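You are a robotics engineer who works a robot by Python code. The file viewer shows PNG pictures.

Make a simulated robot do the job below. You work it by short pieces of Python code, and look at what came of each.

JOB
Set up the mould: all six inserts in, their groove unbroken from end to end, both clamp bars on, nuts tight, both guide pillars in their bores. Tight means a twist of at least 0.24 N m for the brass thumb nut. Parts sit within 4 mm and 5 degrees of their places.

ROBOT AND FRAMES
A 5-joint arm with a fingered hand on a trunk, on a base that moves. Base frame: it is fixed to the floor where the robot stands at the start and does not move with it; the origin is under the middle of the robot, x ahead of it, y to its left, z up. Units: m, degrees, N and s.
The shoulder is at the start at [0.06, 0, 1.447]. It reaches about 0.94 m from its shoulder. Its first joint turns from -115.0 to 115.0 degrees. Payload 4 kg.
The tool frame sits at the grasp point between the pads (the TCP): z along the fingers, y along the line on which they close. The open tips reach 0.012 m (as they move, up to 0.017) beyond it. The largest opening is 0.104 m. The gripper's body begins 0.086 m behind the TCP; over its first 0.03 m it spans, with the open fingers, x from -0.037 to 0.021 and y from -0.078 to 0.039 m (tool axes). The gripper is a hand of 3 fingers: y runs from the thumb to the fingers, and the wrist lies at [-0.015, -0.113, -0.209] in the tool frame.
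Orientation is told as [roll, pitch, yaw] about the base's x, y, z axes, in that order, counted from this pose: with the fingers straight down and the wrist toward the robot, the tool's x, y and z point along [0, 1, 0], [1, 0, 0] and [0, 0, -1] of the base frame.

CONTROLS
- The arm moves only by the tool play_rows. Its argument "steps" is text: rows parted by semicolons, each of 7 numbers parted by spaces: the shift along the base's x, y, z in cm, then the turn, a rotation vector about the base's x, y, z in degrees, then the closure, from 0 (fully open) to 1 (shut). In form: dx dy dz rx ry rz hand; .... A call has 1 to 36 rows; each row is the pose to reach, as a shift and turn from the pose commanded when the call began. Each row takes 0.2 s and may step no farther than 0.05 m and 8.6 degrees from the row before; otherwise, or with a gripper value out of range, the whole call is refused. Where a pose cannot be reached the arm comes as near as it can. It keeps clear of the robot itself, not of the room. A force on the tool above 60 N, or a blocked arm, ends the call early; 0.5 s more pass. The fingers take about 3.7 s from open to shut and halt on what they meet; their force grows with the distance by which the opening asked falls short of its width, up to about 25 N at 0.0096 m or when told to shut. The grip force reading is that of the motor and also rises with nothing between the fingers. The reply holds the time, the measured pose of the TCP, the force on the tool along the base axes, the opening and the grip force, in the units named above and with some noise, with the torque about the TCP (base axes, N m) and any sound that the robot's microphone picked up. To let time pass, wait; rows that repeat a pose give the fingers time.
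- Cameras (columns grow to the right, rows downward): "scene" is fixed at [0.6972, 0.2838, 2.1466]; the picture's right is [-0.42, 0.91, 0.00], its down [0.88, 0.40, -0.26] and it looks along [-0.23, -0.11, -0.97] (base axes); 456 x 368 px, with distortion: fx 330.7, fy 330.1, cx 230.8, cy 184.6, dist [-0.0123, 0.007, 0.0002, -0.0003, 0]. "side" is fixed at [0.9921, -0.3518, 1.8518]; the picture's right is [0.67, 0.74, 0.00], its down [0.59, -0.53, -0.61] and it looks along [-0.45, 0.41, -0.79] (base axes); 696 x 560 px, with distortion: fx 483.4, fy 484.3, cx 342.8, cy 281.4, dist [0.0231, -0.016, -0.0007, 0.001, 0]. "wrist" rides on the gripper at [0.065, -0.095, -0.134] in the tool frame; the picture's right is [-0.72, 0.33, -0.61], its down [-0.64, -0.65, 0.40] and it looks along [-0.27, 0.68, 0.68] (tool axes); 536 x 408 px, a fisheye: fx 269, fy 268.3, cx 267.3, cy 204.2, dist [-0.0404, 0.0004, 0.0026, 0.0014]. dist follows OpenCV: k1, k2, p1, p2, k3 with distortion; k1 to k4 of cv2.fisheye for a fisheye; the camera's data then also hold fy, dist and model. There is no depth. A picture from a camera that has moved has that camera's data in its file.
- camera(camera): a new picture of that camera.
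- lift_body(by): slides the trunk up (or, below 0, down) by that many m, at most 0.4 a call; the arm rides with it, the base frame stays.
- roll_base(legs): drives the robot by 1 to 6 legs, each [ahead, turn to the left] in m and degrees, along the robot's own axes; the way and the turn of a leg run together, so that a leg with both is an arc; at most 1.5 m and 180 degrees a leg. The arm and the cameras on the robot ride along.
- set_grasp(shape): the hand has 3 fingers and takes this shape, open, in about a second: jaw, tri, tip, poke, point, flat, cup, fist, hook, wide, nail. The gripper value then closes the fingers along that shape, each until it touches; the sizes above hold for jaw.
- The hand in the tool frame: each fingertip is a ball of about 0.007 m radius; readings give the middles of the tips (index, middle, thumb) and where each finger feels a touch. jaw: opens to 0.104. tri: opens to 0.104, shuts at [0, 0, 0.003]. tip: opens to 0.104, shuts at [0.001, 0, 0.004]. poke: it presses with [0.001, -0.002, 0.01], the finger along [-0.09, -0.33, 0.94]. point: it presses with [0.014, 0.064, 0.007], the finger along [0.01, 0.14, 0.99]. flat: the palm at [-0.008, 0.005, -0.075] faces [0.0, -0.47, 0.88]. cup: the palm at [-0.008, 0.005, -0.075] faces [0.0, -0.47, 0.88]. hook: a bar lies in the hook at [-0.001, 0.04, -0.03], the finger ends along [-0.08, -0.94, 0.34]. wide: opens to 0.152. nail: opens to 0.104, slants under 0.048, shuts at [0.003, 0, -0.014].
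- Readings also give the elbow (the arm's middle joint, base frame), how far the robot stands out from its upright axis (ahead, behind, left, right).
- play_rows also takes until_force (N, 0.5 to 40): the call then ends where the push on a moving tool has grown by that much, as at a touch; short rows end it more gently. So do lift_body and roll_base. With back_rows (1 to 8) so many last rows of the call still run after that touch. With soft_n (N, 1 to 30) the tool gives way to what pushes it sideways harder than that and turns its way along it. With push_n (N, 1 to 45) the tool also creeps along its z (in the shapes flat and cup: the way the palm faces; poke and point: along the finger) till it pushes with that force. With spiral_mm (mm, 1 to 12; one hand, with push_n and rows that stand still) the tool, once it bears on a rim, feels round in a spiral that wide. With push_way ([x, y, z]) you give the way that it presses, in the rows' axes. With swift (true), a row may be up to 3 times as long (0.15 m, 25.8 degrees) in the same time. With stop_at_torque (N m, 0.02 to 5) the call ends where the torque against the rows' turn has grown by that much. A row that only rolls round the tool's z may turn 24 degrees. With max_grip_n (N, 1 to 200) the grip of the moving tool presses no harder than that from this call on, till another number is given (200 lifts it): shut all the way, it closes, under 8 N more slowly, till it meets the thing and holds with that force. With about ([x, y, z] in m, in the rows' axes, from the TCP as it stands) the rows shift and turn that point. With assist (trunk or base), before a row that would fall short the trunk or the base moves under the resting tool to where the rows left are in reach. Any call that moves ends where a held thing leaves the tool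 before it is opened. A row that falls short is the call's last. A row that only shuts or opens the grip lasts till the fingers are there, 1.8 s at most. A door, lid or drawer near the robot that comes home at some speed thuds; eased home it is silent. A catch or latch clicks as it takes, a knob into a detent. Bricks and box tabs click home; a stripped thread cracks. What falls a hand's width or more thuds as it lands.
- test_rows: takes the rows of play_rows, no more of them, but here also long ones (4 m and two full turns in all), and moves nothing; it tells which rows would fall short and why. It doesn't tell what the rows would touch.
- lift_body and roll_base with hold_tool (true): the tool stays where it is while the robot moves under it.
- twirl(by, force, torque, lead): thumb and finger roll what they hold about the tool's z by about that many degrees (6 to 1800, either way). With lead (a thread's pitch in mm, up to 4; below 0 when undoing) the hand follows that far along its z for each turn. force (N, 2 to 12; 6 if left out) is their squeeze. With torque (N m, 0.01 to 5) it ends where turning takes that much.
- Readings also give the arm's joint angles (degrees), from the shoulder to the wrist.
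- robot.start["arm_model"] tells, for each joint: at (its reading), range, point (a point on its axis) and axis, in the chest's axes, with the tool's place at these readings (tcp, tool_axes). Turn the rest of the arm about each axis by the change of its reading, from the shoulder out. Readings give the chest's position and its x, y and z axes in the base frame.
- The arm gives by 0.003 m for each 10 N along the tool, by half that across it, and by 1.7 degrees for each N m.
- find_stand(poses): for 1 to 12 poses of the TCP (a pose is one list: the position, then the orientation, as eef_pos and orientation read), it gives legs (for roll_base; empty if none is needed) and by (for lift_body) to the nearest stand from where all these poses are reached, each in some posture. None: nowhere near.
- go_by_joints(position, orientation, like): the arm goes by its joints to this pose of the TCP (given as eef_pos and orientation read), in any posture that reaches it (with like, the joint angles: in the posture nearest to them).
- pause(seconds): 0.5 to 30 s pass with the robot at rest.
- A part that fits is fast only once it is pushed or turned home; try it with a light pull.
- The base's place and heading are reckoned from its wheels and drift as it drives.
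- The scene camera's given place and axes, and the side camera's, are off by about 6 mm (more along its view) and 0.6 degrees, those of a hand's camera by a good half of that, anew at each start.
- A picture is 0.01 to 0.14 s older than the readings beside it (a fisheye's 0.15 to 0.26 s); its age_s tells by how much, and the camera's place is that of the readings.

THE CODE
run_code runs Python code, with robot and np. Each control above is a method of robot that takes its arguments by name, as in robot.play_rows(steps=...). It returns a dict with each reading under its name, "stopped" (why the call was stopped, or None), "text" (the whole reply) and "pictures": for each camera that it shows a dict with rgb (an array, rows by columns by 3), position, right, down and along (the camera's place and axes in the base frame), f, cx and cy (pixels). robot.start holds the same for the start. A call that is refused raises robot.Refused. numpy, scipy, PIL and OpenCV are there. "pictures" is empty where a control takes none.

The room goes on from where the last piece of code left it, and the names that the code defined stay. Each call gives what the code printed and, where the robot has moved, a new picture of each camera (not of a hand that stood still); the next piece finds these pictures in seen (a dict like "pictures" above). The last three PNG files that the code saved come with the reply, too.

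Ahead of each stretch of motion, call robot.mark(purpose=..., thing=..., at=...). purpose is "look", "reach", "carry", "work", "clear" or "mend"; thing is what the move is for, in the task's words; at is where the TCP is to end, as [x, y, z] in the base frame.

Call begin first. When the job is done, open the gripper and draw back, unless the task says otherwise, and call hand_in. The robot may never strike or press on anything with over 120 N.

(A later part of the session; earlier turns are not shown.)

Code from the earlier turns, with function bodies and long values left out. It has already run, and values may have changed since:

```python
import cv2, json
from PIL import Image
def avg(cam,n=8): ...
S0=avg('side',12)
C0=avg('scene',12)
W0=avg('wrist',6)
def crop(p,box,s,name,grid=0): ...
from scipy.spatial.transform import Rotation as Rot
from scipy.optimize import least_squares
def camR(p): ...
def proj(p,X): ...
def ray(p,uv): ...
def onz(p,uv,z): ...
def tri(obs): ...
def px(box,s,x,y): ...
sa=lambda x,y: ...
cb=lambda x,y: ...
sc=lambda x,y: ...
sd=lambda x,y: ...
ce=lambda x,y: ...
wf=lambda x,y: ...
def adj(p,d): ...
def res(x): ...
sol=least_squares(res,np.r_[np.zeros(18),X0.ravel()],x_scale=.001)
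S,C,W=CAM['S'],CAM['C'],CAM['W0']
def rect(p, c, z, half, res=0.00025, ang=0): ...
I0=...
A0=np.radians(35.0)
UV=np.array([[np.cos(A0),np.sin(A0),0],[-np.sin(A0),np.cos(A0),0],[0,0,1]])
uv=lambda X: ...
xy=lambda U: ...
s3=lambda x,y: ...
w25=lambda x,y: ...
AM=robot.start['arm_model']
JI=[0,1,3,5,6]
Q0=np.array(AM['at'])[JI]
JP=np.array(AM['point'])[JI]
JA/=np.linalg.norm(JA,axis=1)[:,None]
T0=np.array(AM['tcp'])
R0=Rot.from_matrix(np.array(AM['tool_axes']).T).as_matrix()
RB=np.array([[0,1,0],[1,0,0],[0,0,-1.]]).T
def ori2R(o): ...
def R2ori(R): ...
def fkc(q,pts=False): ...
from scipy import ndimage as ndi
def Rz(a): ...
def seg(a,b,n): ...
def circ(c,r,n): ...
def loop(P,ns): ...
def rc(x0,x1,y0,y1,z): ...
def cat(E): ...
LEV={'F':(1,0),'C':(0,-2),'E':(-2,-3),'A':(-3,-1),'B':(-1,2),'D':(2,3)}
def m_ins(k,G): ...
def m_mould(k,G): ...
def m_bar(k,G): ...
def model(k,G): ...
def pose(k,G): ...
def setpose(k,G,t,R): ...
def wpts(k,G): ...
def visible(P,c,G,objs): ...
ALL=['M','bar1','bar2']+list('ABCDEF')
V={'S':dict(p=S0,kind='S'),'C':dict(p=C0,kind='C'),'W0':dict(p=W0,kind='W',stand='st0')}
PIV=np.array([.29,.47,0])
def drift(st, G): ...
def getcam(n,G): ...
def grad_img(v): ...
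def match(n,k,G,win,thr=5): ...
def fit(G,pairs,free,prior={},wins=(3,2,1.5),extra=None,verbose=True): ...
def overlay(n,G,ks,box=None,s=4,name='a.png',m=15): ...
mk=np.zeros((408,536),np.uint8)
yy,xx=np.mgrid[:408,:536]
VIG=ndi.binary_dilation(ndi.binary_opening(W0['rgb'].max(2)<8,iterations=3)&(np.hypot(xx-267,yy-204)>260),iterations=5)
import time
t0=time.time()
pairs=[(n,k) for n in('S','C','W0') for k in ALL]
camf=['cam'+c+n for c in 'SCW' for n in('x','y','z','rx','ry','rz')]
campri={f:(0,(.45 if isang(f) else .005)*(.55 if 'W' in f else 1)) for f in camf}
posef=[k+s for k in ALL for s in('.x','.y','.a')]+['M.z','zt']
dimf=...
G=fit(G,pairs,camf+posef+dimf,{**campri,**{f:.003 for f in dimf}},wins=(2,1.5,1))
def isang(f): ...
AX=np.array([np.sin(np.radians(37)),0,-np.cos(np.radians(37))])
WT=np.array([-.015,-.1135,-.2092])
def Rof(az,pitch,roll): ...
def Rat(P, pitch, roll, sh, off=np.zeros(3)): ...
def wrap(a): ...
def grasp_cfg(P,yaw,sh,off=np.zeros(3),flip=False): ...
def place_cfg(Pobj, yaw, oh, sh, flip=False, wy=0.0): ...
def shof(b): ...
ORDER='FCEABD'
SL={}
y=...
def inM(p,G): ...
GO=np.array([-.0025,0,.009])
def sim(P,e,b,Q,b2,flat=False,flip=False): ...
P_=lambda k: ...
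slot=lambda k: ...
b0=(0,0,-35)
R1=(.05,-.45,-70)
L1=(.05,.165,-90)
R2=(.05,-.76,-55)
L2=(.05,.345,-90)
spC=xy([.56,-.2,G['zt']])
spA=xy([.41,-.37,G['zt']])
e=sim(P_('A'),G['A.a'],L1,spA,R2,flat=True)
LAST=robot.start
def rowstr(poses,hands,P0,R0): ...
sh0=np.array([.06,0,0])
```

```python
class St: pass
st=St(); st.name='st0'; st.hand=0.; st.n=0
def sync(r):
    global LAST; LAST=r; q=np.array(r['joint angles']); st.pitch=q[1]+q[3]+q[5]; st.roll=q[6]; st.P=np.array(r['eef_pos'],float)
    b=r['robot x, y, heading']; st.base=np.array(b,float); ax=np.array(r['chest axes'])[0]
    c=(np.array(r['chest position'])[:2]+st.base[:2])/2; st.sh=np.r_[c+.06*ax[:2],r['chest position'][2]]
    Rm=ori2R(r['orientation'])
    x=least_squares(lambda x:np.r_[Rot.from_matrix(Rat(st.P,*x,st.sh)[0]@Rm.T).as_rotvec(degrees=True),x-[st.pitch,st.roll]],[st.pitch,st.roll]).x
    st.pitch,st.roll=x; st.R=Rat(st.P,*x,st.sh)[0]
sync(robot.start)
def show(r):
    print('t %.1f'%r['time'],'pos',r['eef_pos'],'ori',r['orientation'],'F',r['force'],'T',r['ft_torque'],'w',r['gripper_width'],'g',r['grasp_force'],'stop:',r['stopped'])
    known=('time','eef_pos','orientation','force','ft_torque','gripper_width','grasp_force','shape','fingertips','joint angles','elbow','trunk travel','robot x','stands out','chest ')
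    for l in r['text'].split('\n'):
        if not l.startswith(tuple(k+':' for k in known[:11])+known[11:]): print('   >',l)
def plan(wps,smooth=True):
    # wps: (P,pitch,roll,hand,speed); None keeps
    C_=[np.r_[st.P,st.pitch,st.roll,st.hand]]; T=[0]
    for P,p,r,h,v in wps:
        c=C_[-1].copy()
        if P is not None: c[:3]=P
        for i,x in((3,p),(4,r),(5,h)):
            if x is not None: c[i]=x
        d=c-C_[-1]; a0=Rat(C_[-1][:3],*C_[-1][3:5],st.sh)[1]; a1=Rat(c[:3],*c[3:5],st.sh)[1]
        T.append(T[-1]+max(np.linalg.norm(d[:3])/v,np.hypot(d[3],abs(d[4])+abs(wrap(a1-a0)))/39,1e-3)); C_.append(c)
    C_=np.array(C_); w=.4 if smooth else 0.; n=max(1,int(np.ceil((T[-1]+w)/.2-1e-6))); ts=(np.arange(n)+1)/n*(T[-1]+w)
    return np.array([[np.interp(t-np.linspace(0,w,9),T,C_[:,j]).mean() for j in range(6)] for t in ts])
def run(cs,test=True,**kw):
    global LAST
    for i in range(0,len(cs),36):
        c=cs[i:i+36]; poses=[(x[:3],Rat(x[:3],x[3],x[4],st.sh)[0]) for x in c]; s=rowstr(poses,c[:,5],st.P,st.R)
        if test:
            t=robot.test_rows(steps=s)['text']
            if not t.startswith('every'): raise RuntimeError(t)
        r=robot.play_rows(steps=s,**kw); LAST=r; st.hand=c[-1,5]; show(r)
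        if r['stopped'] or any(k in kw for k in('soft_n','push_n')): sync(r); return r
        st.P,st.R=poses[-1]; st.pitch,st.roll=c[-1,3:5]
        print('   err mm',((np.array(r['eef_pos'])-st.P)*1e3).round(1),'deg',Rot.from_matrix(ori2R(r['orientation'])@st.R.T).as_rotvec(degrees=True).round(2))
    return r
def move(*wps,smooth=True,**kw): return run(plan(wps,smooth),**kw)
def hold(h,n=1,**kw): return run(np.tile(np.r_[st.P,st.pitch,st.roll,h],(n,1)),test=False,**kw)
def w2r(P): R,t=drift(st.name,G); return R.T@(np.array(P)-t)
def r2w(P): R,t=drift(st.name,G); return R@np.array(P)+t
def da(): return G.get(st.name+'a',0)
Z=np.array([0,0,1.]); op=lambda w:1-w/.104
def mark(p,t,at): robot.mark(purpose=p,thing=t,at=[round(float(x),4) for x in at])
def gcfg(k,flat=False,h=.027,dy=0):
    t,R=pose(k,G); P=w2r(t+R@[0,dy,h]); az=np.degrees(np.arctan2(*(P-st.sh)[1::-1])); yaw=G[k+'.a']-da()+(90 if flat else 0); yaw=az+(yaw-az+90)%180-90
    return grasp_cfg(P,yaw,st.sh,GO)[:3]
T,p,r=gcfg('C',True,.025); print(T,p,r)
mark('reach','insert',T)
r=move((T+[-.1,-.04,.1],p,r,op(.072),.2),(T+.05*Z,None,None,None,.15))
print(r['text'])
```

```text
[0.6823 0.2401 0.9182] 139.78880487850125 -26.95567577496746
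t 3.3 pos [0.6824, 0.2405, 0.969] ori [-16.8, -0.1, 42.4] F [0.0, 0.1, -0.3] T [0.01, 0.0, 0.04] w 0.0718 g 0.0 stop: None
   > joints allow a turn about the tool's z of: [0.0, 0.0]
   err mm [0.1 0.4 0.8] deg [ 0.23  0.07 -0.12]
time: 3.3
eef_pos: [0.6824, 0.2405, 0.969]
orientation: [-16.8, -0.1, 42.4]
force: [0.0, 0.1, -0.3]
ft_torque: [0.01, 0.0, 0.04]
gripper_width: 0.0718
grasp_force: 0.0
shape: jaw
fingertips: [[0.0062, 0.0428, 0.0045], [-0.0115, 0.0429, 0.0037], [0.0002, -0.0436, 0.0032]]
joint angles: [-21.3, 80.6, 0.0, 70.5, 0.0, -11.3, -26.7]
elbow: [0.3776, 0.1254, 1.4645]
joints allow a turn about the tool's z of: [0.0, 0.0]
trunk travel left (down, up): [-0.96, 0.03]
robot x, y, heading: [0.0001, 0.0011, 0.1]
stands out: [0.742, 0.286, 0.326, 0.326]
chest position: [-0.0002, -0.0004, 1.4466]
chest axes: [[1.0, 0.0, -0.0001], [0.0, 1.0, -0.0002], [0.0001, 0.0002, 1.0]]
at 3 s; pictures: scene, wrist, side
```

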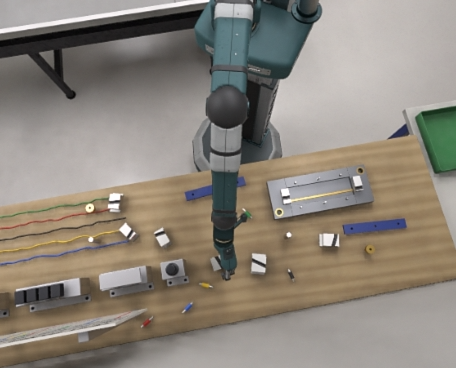

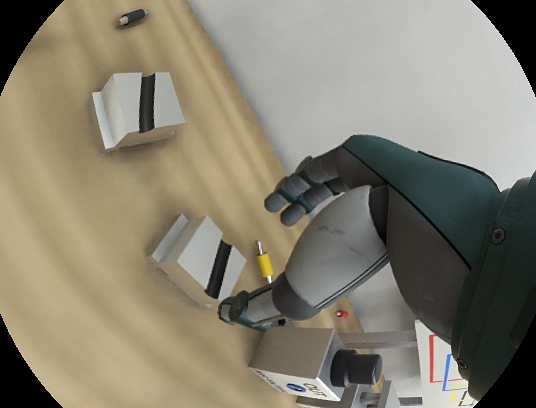

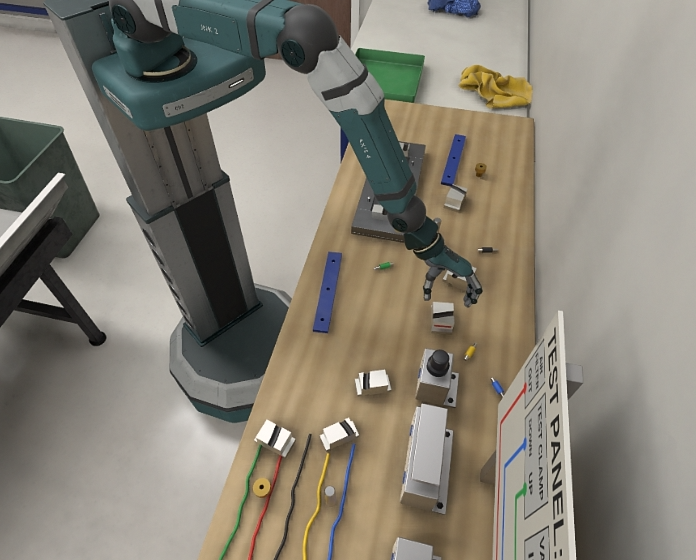

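```python
GO=np.array([-.0025,0,.004])
HE=[]
def meancam(ps):
    q=dict(ps[-1]); q['position']=np.mean([p['position'] for p in ps],0); R=Rot.from_matrix([camR(p) for p in ps]).mean().as_matrix(); q['right'],q['down'],q['along']=R.T
    q['rgbf']=np.mean([p['rgb'].astype(np.float32) for p in ps],0); q['rgb']=np.clip(q['rgbf']+.5,0,255).astype(np.uint8); return q
def he_add(p,r): R=ori2R(r['orientation']); HE.append((R.T@(p['position']-r['eef_pos']),R.T@camR(p)))
he_add(robot.start['pictures']['wrist'],robot.start)
def he(): return np.mean([h[0] for h in HE],0),Rot.from_matrix([h[1] for h in HE]).mean().as_matrix()
def toolof(p): t,R=he(); Rt=camR(p)@R.T; return p['position']-Rt@t,Rt
def handmask(n):
    cam=getcam(n,G); P,R=toolw(n); m=np.zeros((408,536),np.uint8)
    cv2.fillPoly(m,[np.array([(298,158),(350,128),(536,150),(536,408),(440,408),(440,340),(385,270),(320,315),(290,324),(268,300),(272,275),(290,245),(310,210)])],1)
    tips=np.array(V[n]['tips']); u=proj(cam,tips@R.T+P)
    for a,b,w in zip(u,[(315,172),(330,188),(290,298)],(30,30,38)): cv2.line(m,tuple(int(x) for x in a),b,1,w)
    cv2.circle(m,(int(u[2][0]+14),int(u[2][1])),25,1,-1)
    return (m>0)|VIG
def toolw(n,G_=None):
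    H=G if G_ is None else G_; P,R=toolof(V[n]['p']); Rd,t=drift(V[n]['stand'],H); return Rd@P+t,Rd@R
def snap(k=5):
    ps=[robot.camera(camera='wrist')['pictures']['wrist'] for i in range(k)]; st.n+=1; n='W%d'%st.n; q=meancam(ps); he_add(q,LAST)
    V[n]=dict(p=q,kind='W',stand=st.name,tips=LAST['fingertips'],sd=np.std([p['position'] for p in ps],0),cmd=(st.P.copy(),st.R.copy())); V[n]['mask']=handmask(n); return n
n=snap(8); print(V[n]['sd'],[h[0] for h in HE],Rot.from_matrix(HE[0][1].T@HE[1][1]).as_rotvec(degrees=True))
G=fit(G,[(n,'B'),(n,'C')],[n+'_x',n+'_y',n+'_z'],wins=(6,4,2))
pairs=[(m,k) for m in('S','C','W0') for k in ALL]+[(n,'B'),(n,'C')]
vf=lambda n:[n+'_'+s for s in('x','y','z','rx','ry','rz')]
vpri=lambda ns:{f:(0,.12 if isang(f) else .0005) for n in ns for f in vf(n)}
G=fit(G,pairs,camf+posef+dimf+vf('W0')+vf(n),{**campri,**{f:.003 for f in dimf},**vpri(['W0',n])},wins=(1.5,1))
overlay(n,G,['B','C'],(60,50,330,340),4,'a.png')
print(gcfg('C',True,.025))
```

```text
[0. 0. 0.] [array([ 0.0662, -0.0953, -0.1335]), array([ 0.0661, -0.0925, -0.1318])] [-0.1887  0.1418 -0.0325]
n 251 med 0.246 | W1_x=-1.09(0.11), W1_y=-4.12(0.08), W1_z=2.63(0.14)
n 4340 med 0.127 | camSx=1.66(3.00), camSy=1.40(2.77), camSz=-0.22(2.69), camSrx=-0.09(0.07), camSry=-0.21(0.09), camSrz=-0.01(0.15), camCx=1.22(3.29), camCy=2.29(2.74), camCz=3.77(2.86), camCrx=0.03(0.12), camCry=-0.26(0.15), camCrz=0.04(0.15), camWx=-1.01(1.62), camWy=2.92(1.47), camWz=-0.21(2.16), camWrx=-0.19(0.14), camWry=-0.06(0.13), camWrz=-0.03(0.12), M.x=284.96(1.43), M.y=472.48(1.25), M.a=35.04(0.16), bar1.x=441.17(1.72), bar1.y=96.72(1.39), bar1.a=40.44(0.16), bar2.x=319.67(1.69), bar2.y=715.15(1.50), bar2.a=30.58(0.19), A.x=444.12(1.59), A.y=574.05(1.37), A.a=293.08(0.45), B.x=635.86(1.72), B.y=365.28(1.43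), B.a=199.55(0.23), C.x=685.82(1.84), C.y=238.08(1.53), C.a=132.60(0.23), D.x=698.80(2.11), D.y=0.87(1.77), D.a=236.55(0.41), E.x=733.03(2.34), E.y=-125.56(1.99), E.a=253.44(0.43), F.x=653.66(2.44), F.y=-227.40(2.07), F.a=20.50(0.40), M.z=910.34(2.41), zt=880.13(2.45), ia=28.16(0.09), if=36.21(0.13), ih=12.04(0.48), iH=38.07(0.48), g=6.49(0.07), lev=6.10(0.06), wA=44.10(0.40), wB=50.17(0.22), wC=47.45(0.22), wD=36.33(0.39), wE=32.60(0.36), wF=40.57(0.34), mW=74.89(0.23), mL=195.51(0.54), pw=37.49(0.25), pl=125.47(0.78), e0=125.84(0.47), e1=154.46(0.47), ea=28.16(0.20), eh=26.12(0.30), bx=52.47(0.30), by=174.53(0.51), br=9.73(0.20), bR=15.14(0.24), kx=15.60(0.49), kw=3.44(0.29), kz=-6.49(2.78), barw=18.24(0.09), barl=120.51(0.33), bart=9.47(0.34), barx1=-0.23(0.22), barx2=-0.25(0.41), bary=90.64(0.32), barr=3.93(0.13), W0_x=0.09(0.49), W0_y=0.08(0.49), W0_z=-0.40(0.45), W0_rx=0.02(0.10), W0_ry=0.07(0.10), W0_rz=-0.03(0.09), W1_x=-0.12(0.48), W1_y=-0.12(0.49), W1_z=0.37(0.46), W1_rx=-0.01(0.10), W1_ry=-0.04(0.11), W1_rz=0.02(0.10)
(array([0.6834, 0.2407, 0.9082]), np.float64(139.76932469512263), np.float64(-27.03323478520315))
at 3 s; pictures: a.png
```

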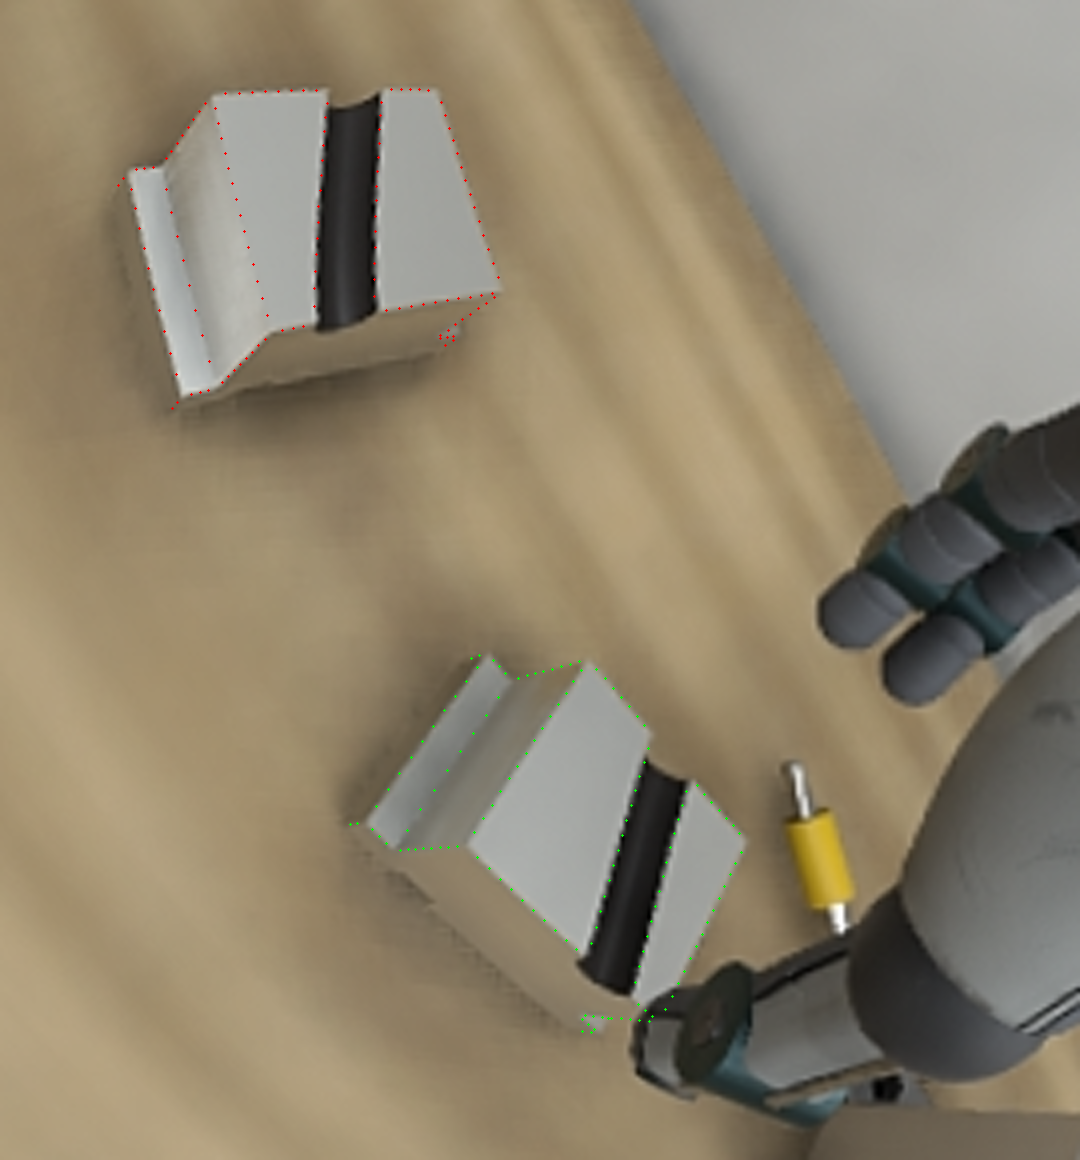

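```python
print(seen['wrist']['position'],V['W1']['p']['position'],robot.camera(camera='wrist')['pictures']['wrist']['position'],W0['position'],robot.start['pictures']['wrist']['position'])
print(LAST['pictures'].keys(), [ (k,v['position']) for k,v in LAST['pictures'].items()])
ims=[]
for n,tips in(('W0',robot.start['fingertips']),('W1',LAST['fingertips'])):
    q=dict(V[n]['p']); q['position']=np.array([.065,-.095,-.134]); q['right'],q['down'],q['along']=he()[1].T
    o=cv2.resize(q['rgb'][160:360,195:325],None,fx=5,fy=5,interpolation=cv2.INTER_CUBIC)
    for t in tips:
        u=proj(q,t)[0]; rr=269*.007/np.linalg.norm(t-q['position']); cv2.circle(o,(int((u[0]-195+.5)*5),int((u[1]-160+.5)*5)),int(rr*5),(255,0,0),1)
    ims.append(o)
Image.fromarray(np.hstack(ims)).save('a.png')
q=np.array(LAST['joint angles'])[JI]; print(fkc(q)[0]+LAST['chest position'],LAST['eef_pos'],fkc(q,True)[2]+LAST['chest position'],LAST['elbow'])
```

```text
[0.5456 0.2528 1.0759] [0.5456 0.2528 1.0759] [0.5456 0.2528 1.0759] [0.2383 0.0837 1.1538] [0.2383 0.0837 1.1538]
dict_keys([]) []
[0.6827 0.2398 0.9684] [0.6824, 0.2405, 0.969] [0.3774 0.1233 1.4652] [0.3776, 0.1254, 1.4645]
at 3 s; pictures: a.png
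```

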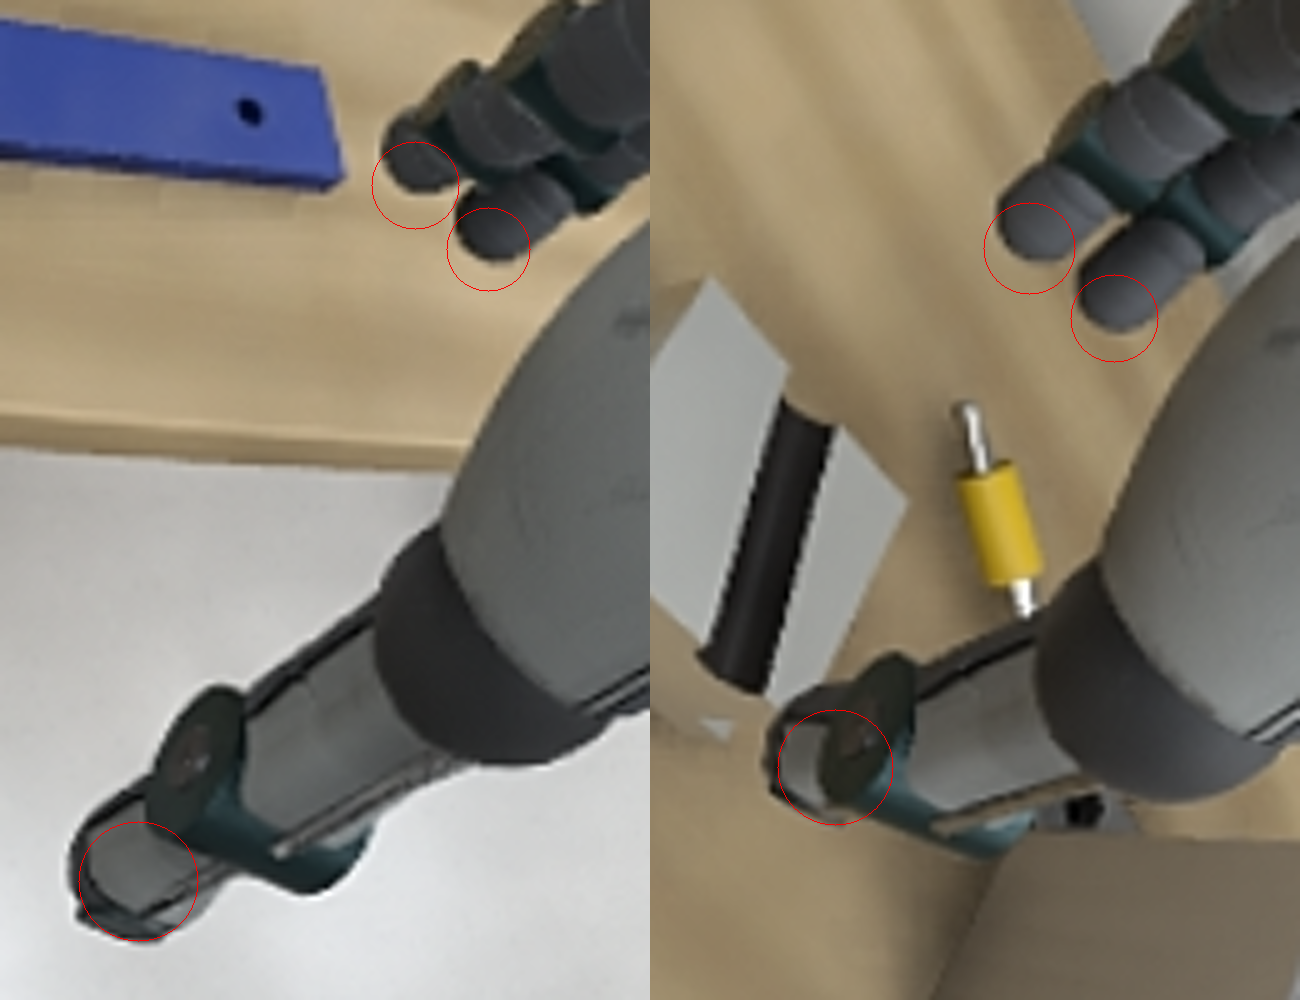

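```python
MT=np.array([.065,-.095,-.134]); MR=he()[1]
def settool(n,P,R):
    v=V[n]; v.setdefault('given',(v['p']['position'].copy(),camR(v['p']))); v['p']=dict(v['p']); v['tool']=(np.array(P),R); v['p']['position']=P+R@MT; v['p']['right'],v['p']['down'],v['p']['along']=(R@MR).T
def curtool():
    P=(st.P+np.array(LAST['eef_pos']))/2; R=Rot.from_matrix([st.R,ori2R(LAST['orientation'])]).mean().as_matrix(); return P,R
def toolw(n,G_=None):
    H=G if G_ is None else G_; P,R=V[n]['tool']; Rd,t=drift(V[n]['stand'],H); return Rd@P+t,Rd@R
def snap(k=5):
    ps=[robot.camera(camera='wrist')['pictures']['wrist'] for i in range(k)]; st.n+=1; n='W%d'%st.n; q=meancam(ps); he_add(q,LAST)
    V[n]=dict(p=q,kind='W',stand=st.name,tips=LAST['fingertips'],cmd=(st.P.copy(),st.R.copy()),r={a:b for a,b in LAST.items() if a!='pictures'}); settool(n,*curtool()); V[n]['mask']=handmask(n); return n
settool('W0',(np.array(robot.start['eef_pos'])+T0+[0,0,1.4466])/2,ori2R([.2,.05,.15])); settool('W1',*curtool())
G1=fit(G,pairs,camf+posef+dimf+vf('W0')+vf('W1'),{**campri,**{f:.003 for f in dimf},**vpri(['W0','W1'])},wins=(4,1.5,1))
```

```text
n 4346 med 0.127 | camSx=0.18(2.99), camSy=2.35(2.77), camSz=-1.23(2.68), camSrx=-0.09(0.07), camSry=-0.22(0.09), camSrz=0.14(0.15), camCx=0.55(3.26), camCy=-0.11(2.75), camCz=1.29(2.86), camCrx=0.02(0.12), camCry=-0.21(0.15), camCrz=0.18(0.15), camWx=0.20(1.62), camWy=3.79(1.46), camWz=-0.29(2.16), camWrx=-0.06(0.14), camWry=-0.13(0.13), camWrz=0.02(0.12), M.x=284.35(1.42), M.y=468.27(1.24), M.a=35.19(0.16), bar1.x=440.90(1.71), bar1.y=94.47(1.39), bar1.a=40.57(0.16), bar2.x=318.38(1.68), bar2.y=709.99(1.50), bar2.a=30.73(0.19), A.x=442.80(1.58), A.y=569.55(1.36), A.a=293.25(0.46), B.x=634.20(1.71), B.y=362.26(1.43), B.a=199.71(0.23), C.x=684.31(1.84), C.y=235.66(1.53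), C.a=132.74(0.24), D.x=697.83(2.10), D.y=-0.45(1.77), D.a=236.65(0.41), E.x=732.22(2.33), E.y=-126.26(1.99), E.a=253.55(0.42), F.x=653.46(2.43), F.y=-227.89(2.07), F.a=20.66(0.40), M.z=912.92(2.41), zt=882.99(2.45), ia=28.04(0.09), if=36.06(0.13), ih=12.15(0.48), iH=38.13(0.47), g=6.46(0.07), lev=6.08(0.06), wA=43.87(0.40), wB=50.01(0.22), wC=47.25(0.22), wD=36.17(0.39), wE=32.43(0.36), wF=40.40(0.34), mW=74.61(0.23), mL=194.83(0.53), pw=37.32(0.25), pl=125.63(0.63), e0=125.36(0.47), e1=153.99(0.47), ea=28.05(0.20), eh=26.01(0.29), bx=52.26(0.27), by=173.89(0.49), br=9.66(0.20), bR=9.69(0.20), kx=15.63(0.49), kw=3.44(0.29), kz=-5.95(2.78), barw=18.15(0.09), barl=120.04(0.33), bart=9.39(0.34), barx1=-0.22(0.21), barx2=-0.33(0.42), bary=90.26(0.32), barr=3.92(0.13), W0_x=-0.12(0.49), W0_y=0.05(0.49), W0_z=-0.04(0.45), W0_rx=0.07(0.10), W0_ry=0.03(0.10), W0_rz=0.02(0.09), W1_x=0.11(0.48), W1_y=-0.07(0.49), W1_z=0.04(0.46), W1_rx=-0.03(0.10), W1_ry=-0.04(0.11), W1_rz=-0.01(0.10)
at 3 s; pictures: none, as the robot has not moved
```

```python
G=G1; G['bR']=.015; dimf.remove('bR')
T,p,r=gcfg('C',True,.026); print(T,p,r)
r=move((T,p,r,None,.08))
r=hold(1,2); print(r['fingertips'])
n=snap()
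G2=fit(G,[(n,'C')],['C.x','C.y','C.z','C.a','C.rx','C.ry'],wins=(5,3,1.5))
overlay(n,G2,['B','C'],(20,20,360,380),3,'a.png')
```

```text
[0.6819 0.2383 0.9121] 139.67942969485497 -27.3877190909204
t 4.8 pos [0.6845, 0.2378, 0.9113] ori [-17.3, 0.1, 42.6] F [0.3, 0.5, -0.3] T [-0.01, -0.01, -0.02] w 0.0718 g 0.2 stop: None
   > joints allow a turn about the tool's z of: [0.0, 0.0]
   err mm [ 2.6 -0.5 -0.8] deg [-0.06  0.08 -0.14]
t 6.9 pos [0.683, 0.2377, 0.9119] ori [-17.3, 0.1, 42.6] F [0.1, -0.6, 0.5] T [0.0, 0.05, 0.0] w 0.0382 g 25.0 stop: None
   > mean force: [0.37, -0.06, 0.02]
   > touch: [[0.0055, 0.0241, 0.0039], [-0.011, 0.0233, 0.0041], [0.0002, -0.0244, 0.0025]]
   > joints allow a turn about the tool's z of: [0.0, 0.0]
   err mm [ 1.1 -0.6 -0.2] deg [-0.06  0.08 -0.14]
[[0.0061, 0.0273, 0.0037], [-0.0109, 0.0274, 0.0035], [-0.0002, -0.029, 0.0025]]
n 53 med 0.131 | C.x=682.71(0.81), C.y=234.71(0.40), C.z=882.79(0.50), C.a=132.42(0.59), C.rx=-0.16(0.48), C.ry=-0.02(0.40)
at 7 s; pictures: scene, wrist, side, a.png
```

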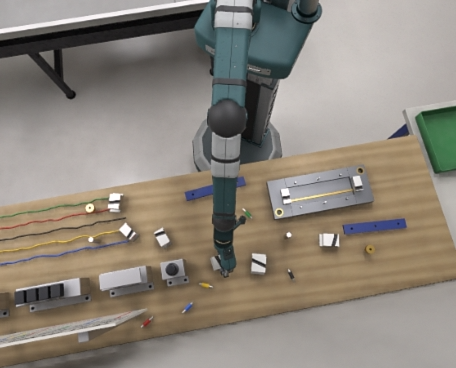

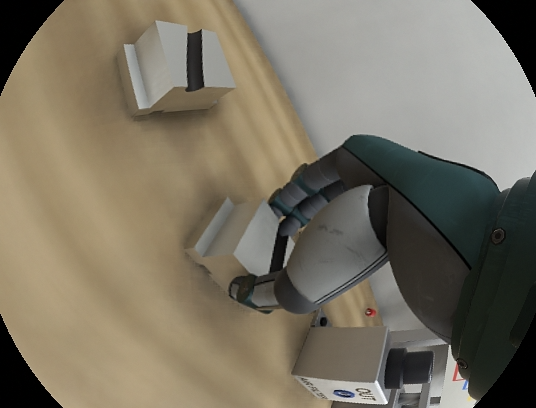

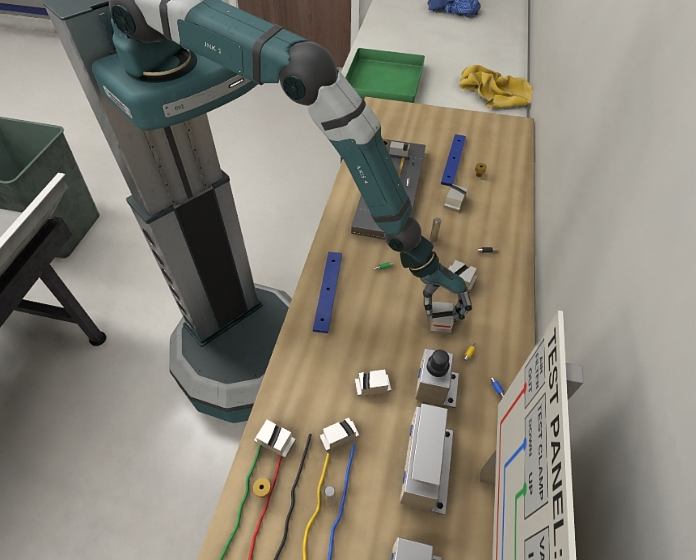

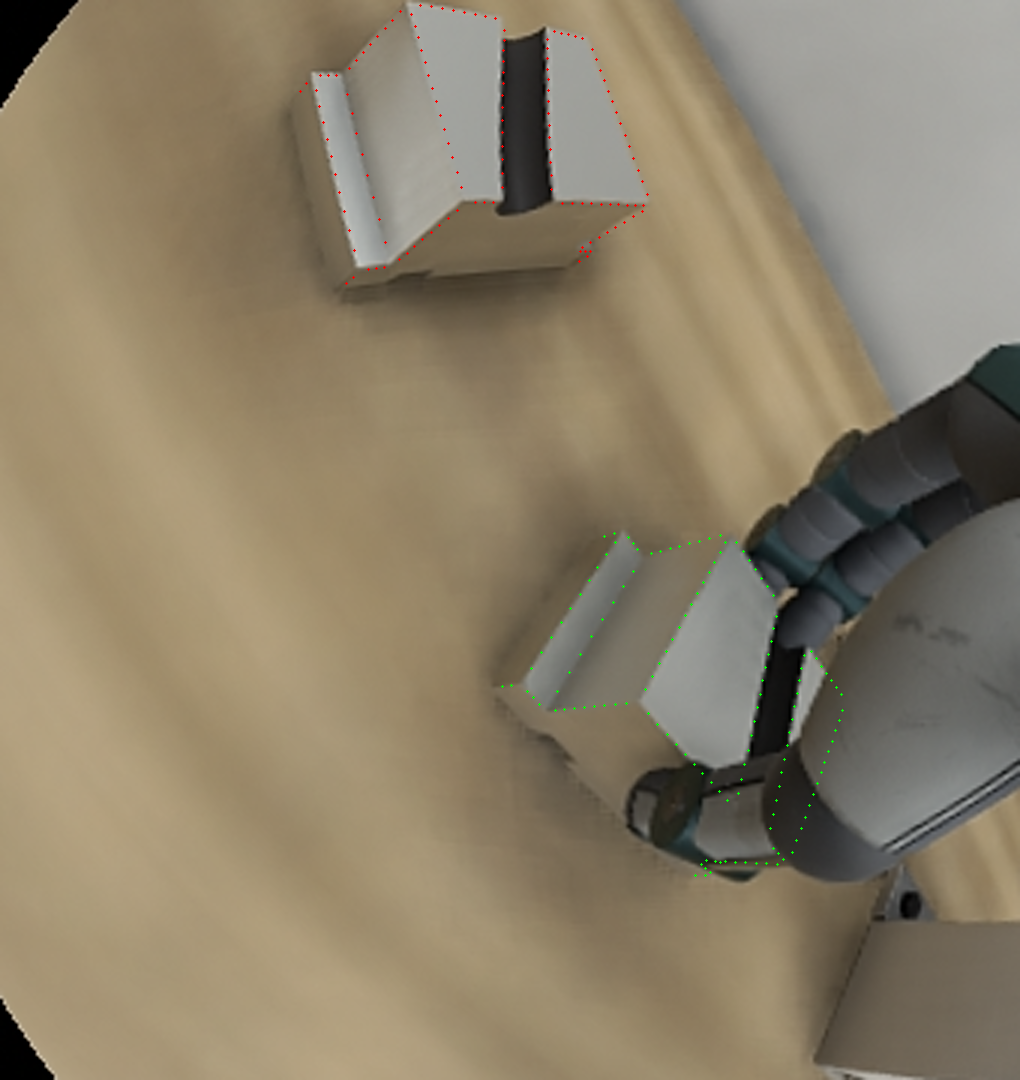

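```python
def inhand(k,n,H): P,R=toolw(n,H); t,Ro=pose(k,H); return R.T@(t-P),R.T@Ro
OH=inhand('C',n,G2); print(OH[0]+OH[1]@[0,0,.026])
R1=(.05,-.44,-70); L1=(.05,.15,-90)
for u in(.6,):
    spC=xy([u,-.2,G['zt']]); e=sim(P_('C'),G['C.a'],b0,spC,R1,flat=True); sim(spC,e,L1,slot('C'),L1,flip=True)
sim(P_('F'),G['F.a'],R1,slot('F'),L1)
def basew():
    p=uv(r2w([st.base[0],st.base[1],0])); return np.array([p[0],p[1],st.base[2]+da()-35])
def roll_sim(b,legs,tr=None):
    u,v,h=b
    for a,t in legs:
        for i in range(20):
            hm=np.radians(h+t/40); u+=a/20*np.cos(hm); v+=a/20*np.sin(hm); h+=t/20
            if tr is not None: tr.append((u,v,h))
    return np.array([u,v,h])
def legs_to(g,a1,a3):
    b=basew(); mk=lambda x:[[a1,x[0]],[x[1],0.],[a3,g[2]-b[2]-x[0]]]
    x=least_squares(lambda x:(roll_sim(b,mk(x))-g)[:2],[-90-b[2],b[1]-g[1]]).x; L=[[round(float(a),4),round(float(t),2)] for a,t in mk(x)]
    tr=[]; roll_sim(b,L,tr); tr=np.array(tr); print('legs',L,'u range',tr[:,0].min().round(3),tr[:,0].max().round(3)); return L
st.k=0
def drive(L):
    r=robot.roll_base(legs=L); show(r); old=st.name; st.k+=1; st.name='st%d'%st.k
    for s in 'xyza': G[st.name+s]=G.get(old+s,0.)
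    sync(r); print('base',basew(),r['joint angles']); return r
L=legs_to(R1,.1,.04)
sh=shof(R1); T2,p2,r2,eu=place_cfg(spC,0,OH,sh); 
Tc=st.sh*[1,1,0]+Rz(-35-R1[2])@(T2-sh); Tc[2]=1.02; print(T2,Tc)
mark('carry','insert',T2)
r=move((st.P+[-.01,0,.11],None,None,None,.12),(st.sh*[1,1,0]+[.4,.42,1.03],None,None,None,.22),(st.sh*[1,1,0]+[.15,.55,1.03],None,None,None,.22),(Tc,None,None,None,.22))
r=drive(L)
```

```text
[-0.0015 -0.0021  0.0038]
  pick q1 -21 pitch 140 roll -27.4 wr 0.543 d 0.635 | place q1 -100 pitch 140 roll -27.4 wr 0.482 d 0.584 yaw 176.4
  pick q1 -60 pitch 142 roll 11.3 wr 0.503 d 0.600 | place q1 -101 pitch 218 roll -168.7 wr 0.575 d 0.652 yaw 37.2
  pick q1 -57 pitch 143 roll 1.3 wr 0.226 d 0.395 | place q1 -92 pitch 143 roll 1.3 wr 0.339 d 0.456 yaw 35.5
legs [[0.1, -55.42], [0.3163, 0.0], [0.04, 20.32]] u range 0.005 0.05
[0.6037 0.1826 0.9122] [-0.0408  0.5996  1.02  ]
t 12.5 pos [-0.0401, 0.5985, 1.0199] ori [-17.4, 0.0, 121.6] F [0.2, 0.6, -3.6] T [-0.02, 0.03, -0.01] w 0.0374 g 25.3 stop: None
   > touch: [[0.0059, 0.0223, 0.0035], [-0.0111, 0.0222, 0.0031], [-0.0004, -0.0252, 0.0026]]
   > joints allow a turn about the tool's z of: [0.0, 0.0]
   err mm [ 0.7 -1.1 -0.1] deg [ 0.04 -0.07  0.23]
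t 18.3 pos [0.6046, 0.1881, 1.0185] ori [-17.4, 0.0, 86.9] F [0.4, 0.3, -2.4] T [0.02, 0.0, 0.01] w 0.0367 g 24.8 stop: None
   > touch: [[0.0066, 0.0208, 0.0039], [-0.0109, 0.0209, 0.0032], [0.0003, -0.0259, 0.003]]
base [  0.058   -0.4421 -69.5   ] [-99.9, 67.2, 0.0, 92.8, 0.0, -20.4, -27.5]
at 18 s; pictures: scene, wrist, side
```

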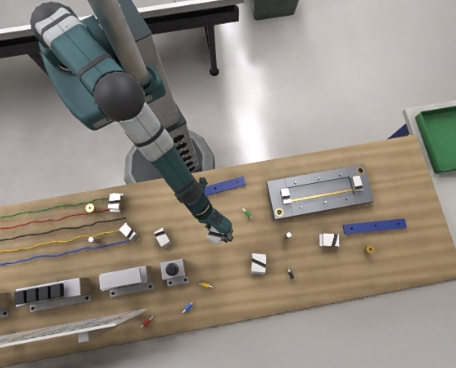

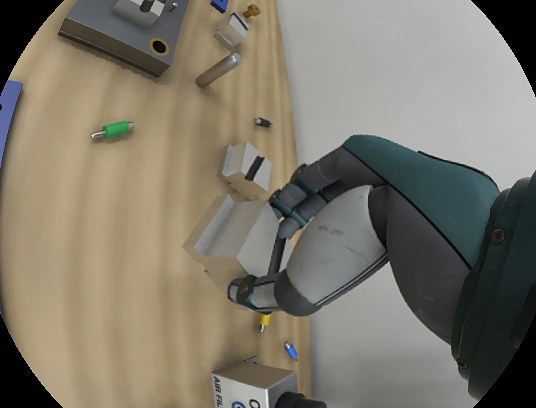

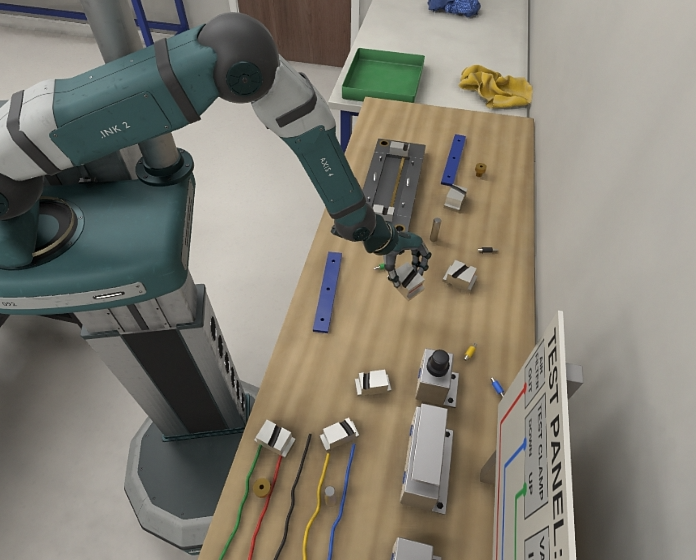

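```python
def sethand(k,n,oh): P,R=toolw(n); setpose(k,G,P+R@oh[0],R@oh[1])
def localize(n,ks,held=None,wins=(8,5,3,1.5),pr=(.01,.002,.7)):
    global G
    s=V[n]['stand']
    if held: sethand(held,n,OH)
    G=fit(G,[(n,k) for k in ks],[s+x for x in 'xyza']+vf(n),{s+'x':pr[0],s+'y':pr[0],s+'z':(0,pr[1]),s+'a':pr[2],**vpri([n])},wins=wins)
def toolw(n,G_=None):
    H=G if G_ is None else G_; P,R=V[n]['tool']; Rd,t=drift(V[n]['stand'],H); e=np.array([H.get(f,0) for f in vf(n)],float)
    c=Rd@(P+R@MT)+t+e[:3]; R=Rot.from_rotvec(e[3:],degrees=True).as_matrix()@Rd@R; return c-R@MT,R
def fithand(k,n,wins=(5,3,1.5),tp=1.5):
    global G,OH
    sethand(k,n,OH); G=fit(G,[(n,k)],[k+s for s in('.x','.y','.z','.a','.rx','.ry')],{k+'.rx':tp,k+'.ry':tp},wins=wins); OH=inhand(k,n,G); print('in hand',OH[0]*1e3,Rot.from_matrix(OH[1]).as_euler('xyz',degrees=True))
n=snap(); localize(n,['M','A','B','bar1'],'C'); fithand('C',n); print(OH[0]+OH[1]@[0,0,.026])
overlay(n,G,['M','A','B','bar1','C'],(0,0,360,340),3.5,'a.png'); print(basew())
```

```text
n 401 med 0.172 | st1x=-0.40(0.96), st1y=0.27(0.74), st1z=0.67(0.58), st1a=-0.11(0.13), W3_x=-0.00(0.50), W3_y=0.00(0.50), W3_z=0.04(0.49), W3_rx=-0.15(0.05), W3_ry=-0.01(0.07), W3_rz=-0.00(0.12)
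n 42 med 0.214 | C.x=606.26(0.91), C.y=186.34(1.09), C.z=988.57(0.77), C.a=177.02(0.67), C.rx=-0.32(0.78), C.ry=-0.57(1.42)
in hand [ 6.6015 -0.9513 29.8138] [179.4902  17.9777  -0.1936]
[-0.0014 -0.0012  0.0051]
[  0.0566  -0.4408 -69.6051]
at 18 s; pictures: a.png
```

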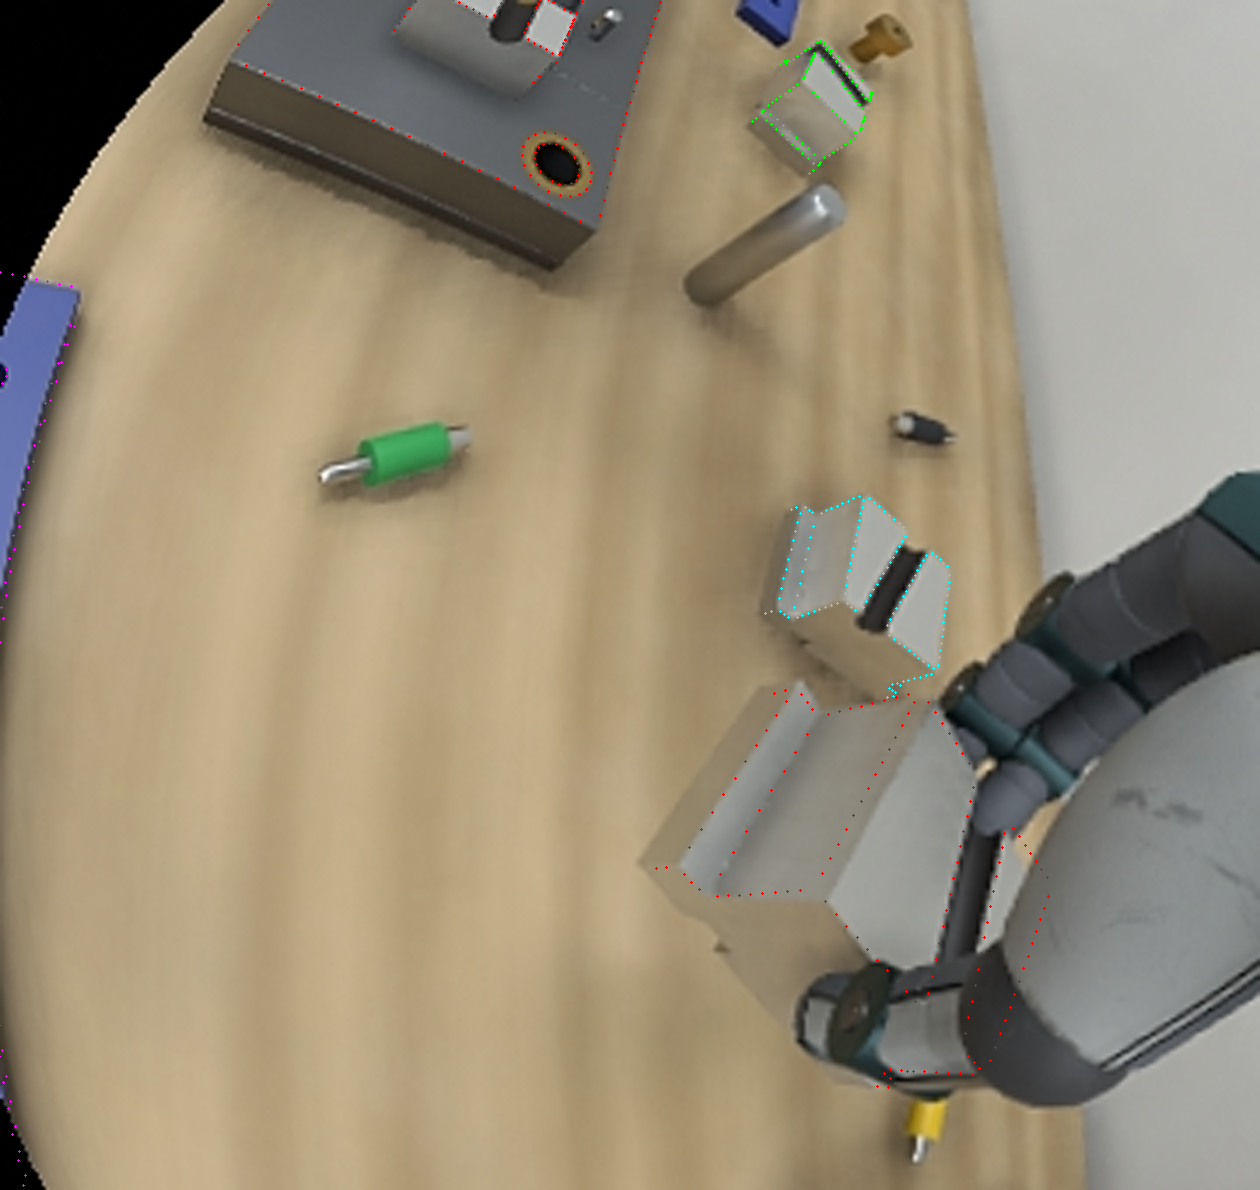

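```python
def m_ins(k,G):
    a,f,w,H,h,g=G['ia'],G['if'],G['w'+k]/2,G['iH'],G['ih'],G['g']; E=[]
    o=[l*G['lev'] for l in LEV[k]]; gg=g*np.hypot(1,(o[1]-o[0])/(2*w))
    for s in(-1,1):
        E+=[seg((s*a,-w,H),(s*a,w,H),18),seg((s*f,-w,h),(s*f,w,h),14),seg((s*a,-w,h),(s*a,w,h),10),seg((o[0]+s*gg,-w,H),(o[1]+s*gg,w,H),16),seg((s*f,-w,0),(s*f,w,0),12)]
        E+=[seg((-f,s*w,0),(.009,s*w,0),10),seg((.023,s*w,0),(f,s*w,0),4)]
        for t,oo in zip((-1,1),o):
            E+=[seg((s*a,t*w,H),(oo+s*gg,t*w,H),int(10-s*2.5*LEV[k][(t+1)//2])),seg((s*a,t*w,h),(s*a,t*w,H),10),seg((s*a,t*w,h),(s*f,t*w,h),3),seg((s*f,t*w,.0),(s*f,t*w,h),4)]
    return cat(E)+([((-a,-w,0),(a,w,H)),((-f,-w,0),(f,w,h))],)
match.__defaults__=(2.0,)
def handmask(n):
    cam=getcam(n,G); P,R=toolw(n); m=np.zeros((408,536),np.uint8)
    cv2.fillPoly(m,[np.array([(298,158),(350,128),(536,150),(536,408),(440,408),(440,340),(385,270),(320,312),(290,319),(270,300),(274,275),(284,262),(294,236),(310,210)])],1)
    tips=np.array(V[n]['tips']); u=proj(cam,tips@R.T+P)
    for a,b,w in zip(u+[[4,-6],[3,-6],[0,0]],[(312,170),(330,188),(290,296)],(24,24,36)): cv2.line(m,tuple(int(x) for x in a),b,1,w)
    cv2.circle(m,(int(u[2][0]+10),int(u[2][1]+2)),20,1,-1)
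    return (m>0)|VIG
for m in('W1','W2','W3'): V[m]['mask']=handmask(m)
OH=inhand('C','W2',G2); fithand('C',n,wins=(3,2,1.5)); print(OH[0]+OH[1]@[0,0,.026]); overlay(n,G,['C'],'C',name='a.png')
R1=basew()
def ysolve(f,x0): return least_squares(lambda x:[wrap(f(x[0])-G['M.a'])],[x0],x_scale=.01).x[0]
import io,contextlib
def quiet(f,*a,**k):
    with contextlib.redirect_stdout(io.StringIO()): return f(*a,**k)
v1=ysolve(lambda v:quiet(sim,P_('F'),G['F.a'],R1,slot('F'),(.05,v,-90)),.15); L1=(.05,v1,-90); print(L1)
eC=lambda u:place_cfg(xy([u,-.2,G['zt']]),0,OH,shof(R1))[3][2]
u1=ysolve(lambda u:quiet(sim,xy([u,-.2,G['zt']]),eC(u),L1,slot('C'),L1,flip=True),.6); print(u1); spC=xy([u1,-.2,G['zt']]); sim(spC,eC(u1),L1,slot('C'),L1,flip=True)
```

```text
n 112 med 0.248 | C.x=604.38(0.47), C.y=185.82(0.63), C.z=988.46(0.40), C.a=177.02(0.47), C.rx=-0.59(0.48), C.ry=-4.02(0.67)
in hand [ 8.4009 -1.5695 29.3718] [179.2141  21.4275  -0.2027]
[-0.0011 -0.0019  0.0052]
(0.05, np.float64(0.15361845293379622), -90)
0.6933773281260284
  pick q1 -64 pitch 142 roll 13.5 wr 0.587 d 0.673 | place q1 -101 pitch 218 roll -166.5 wr 0.576 d 0.654 yaw 35.2
at 18 s; pictures: a.png
```

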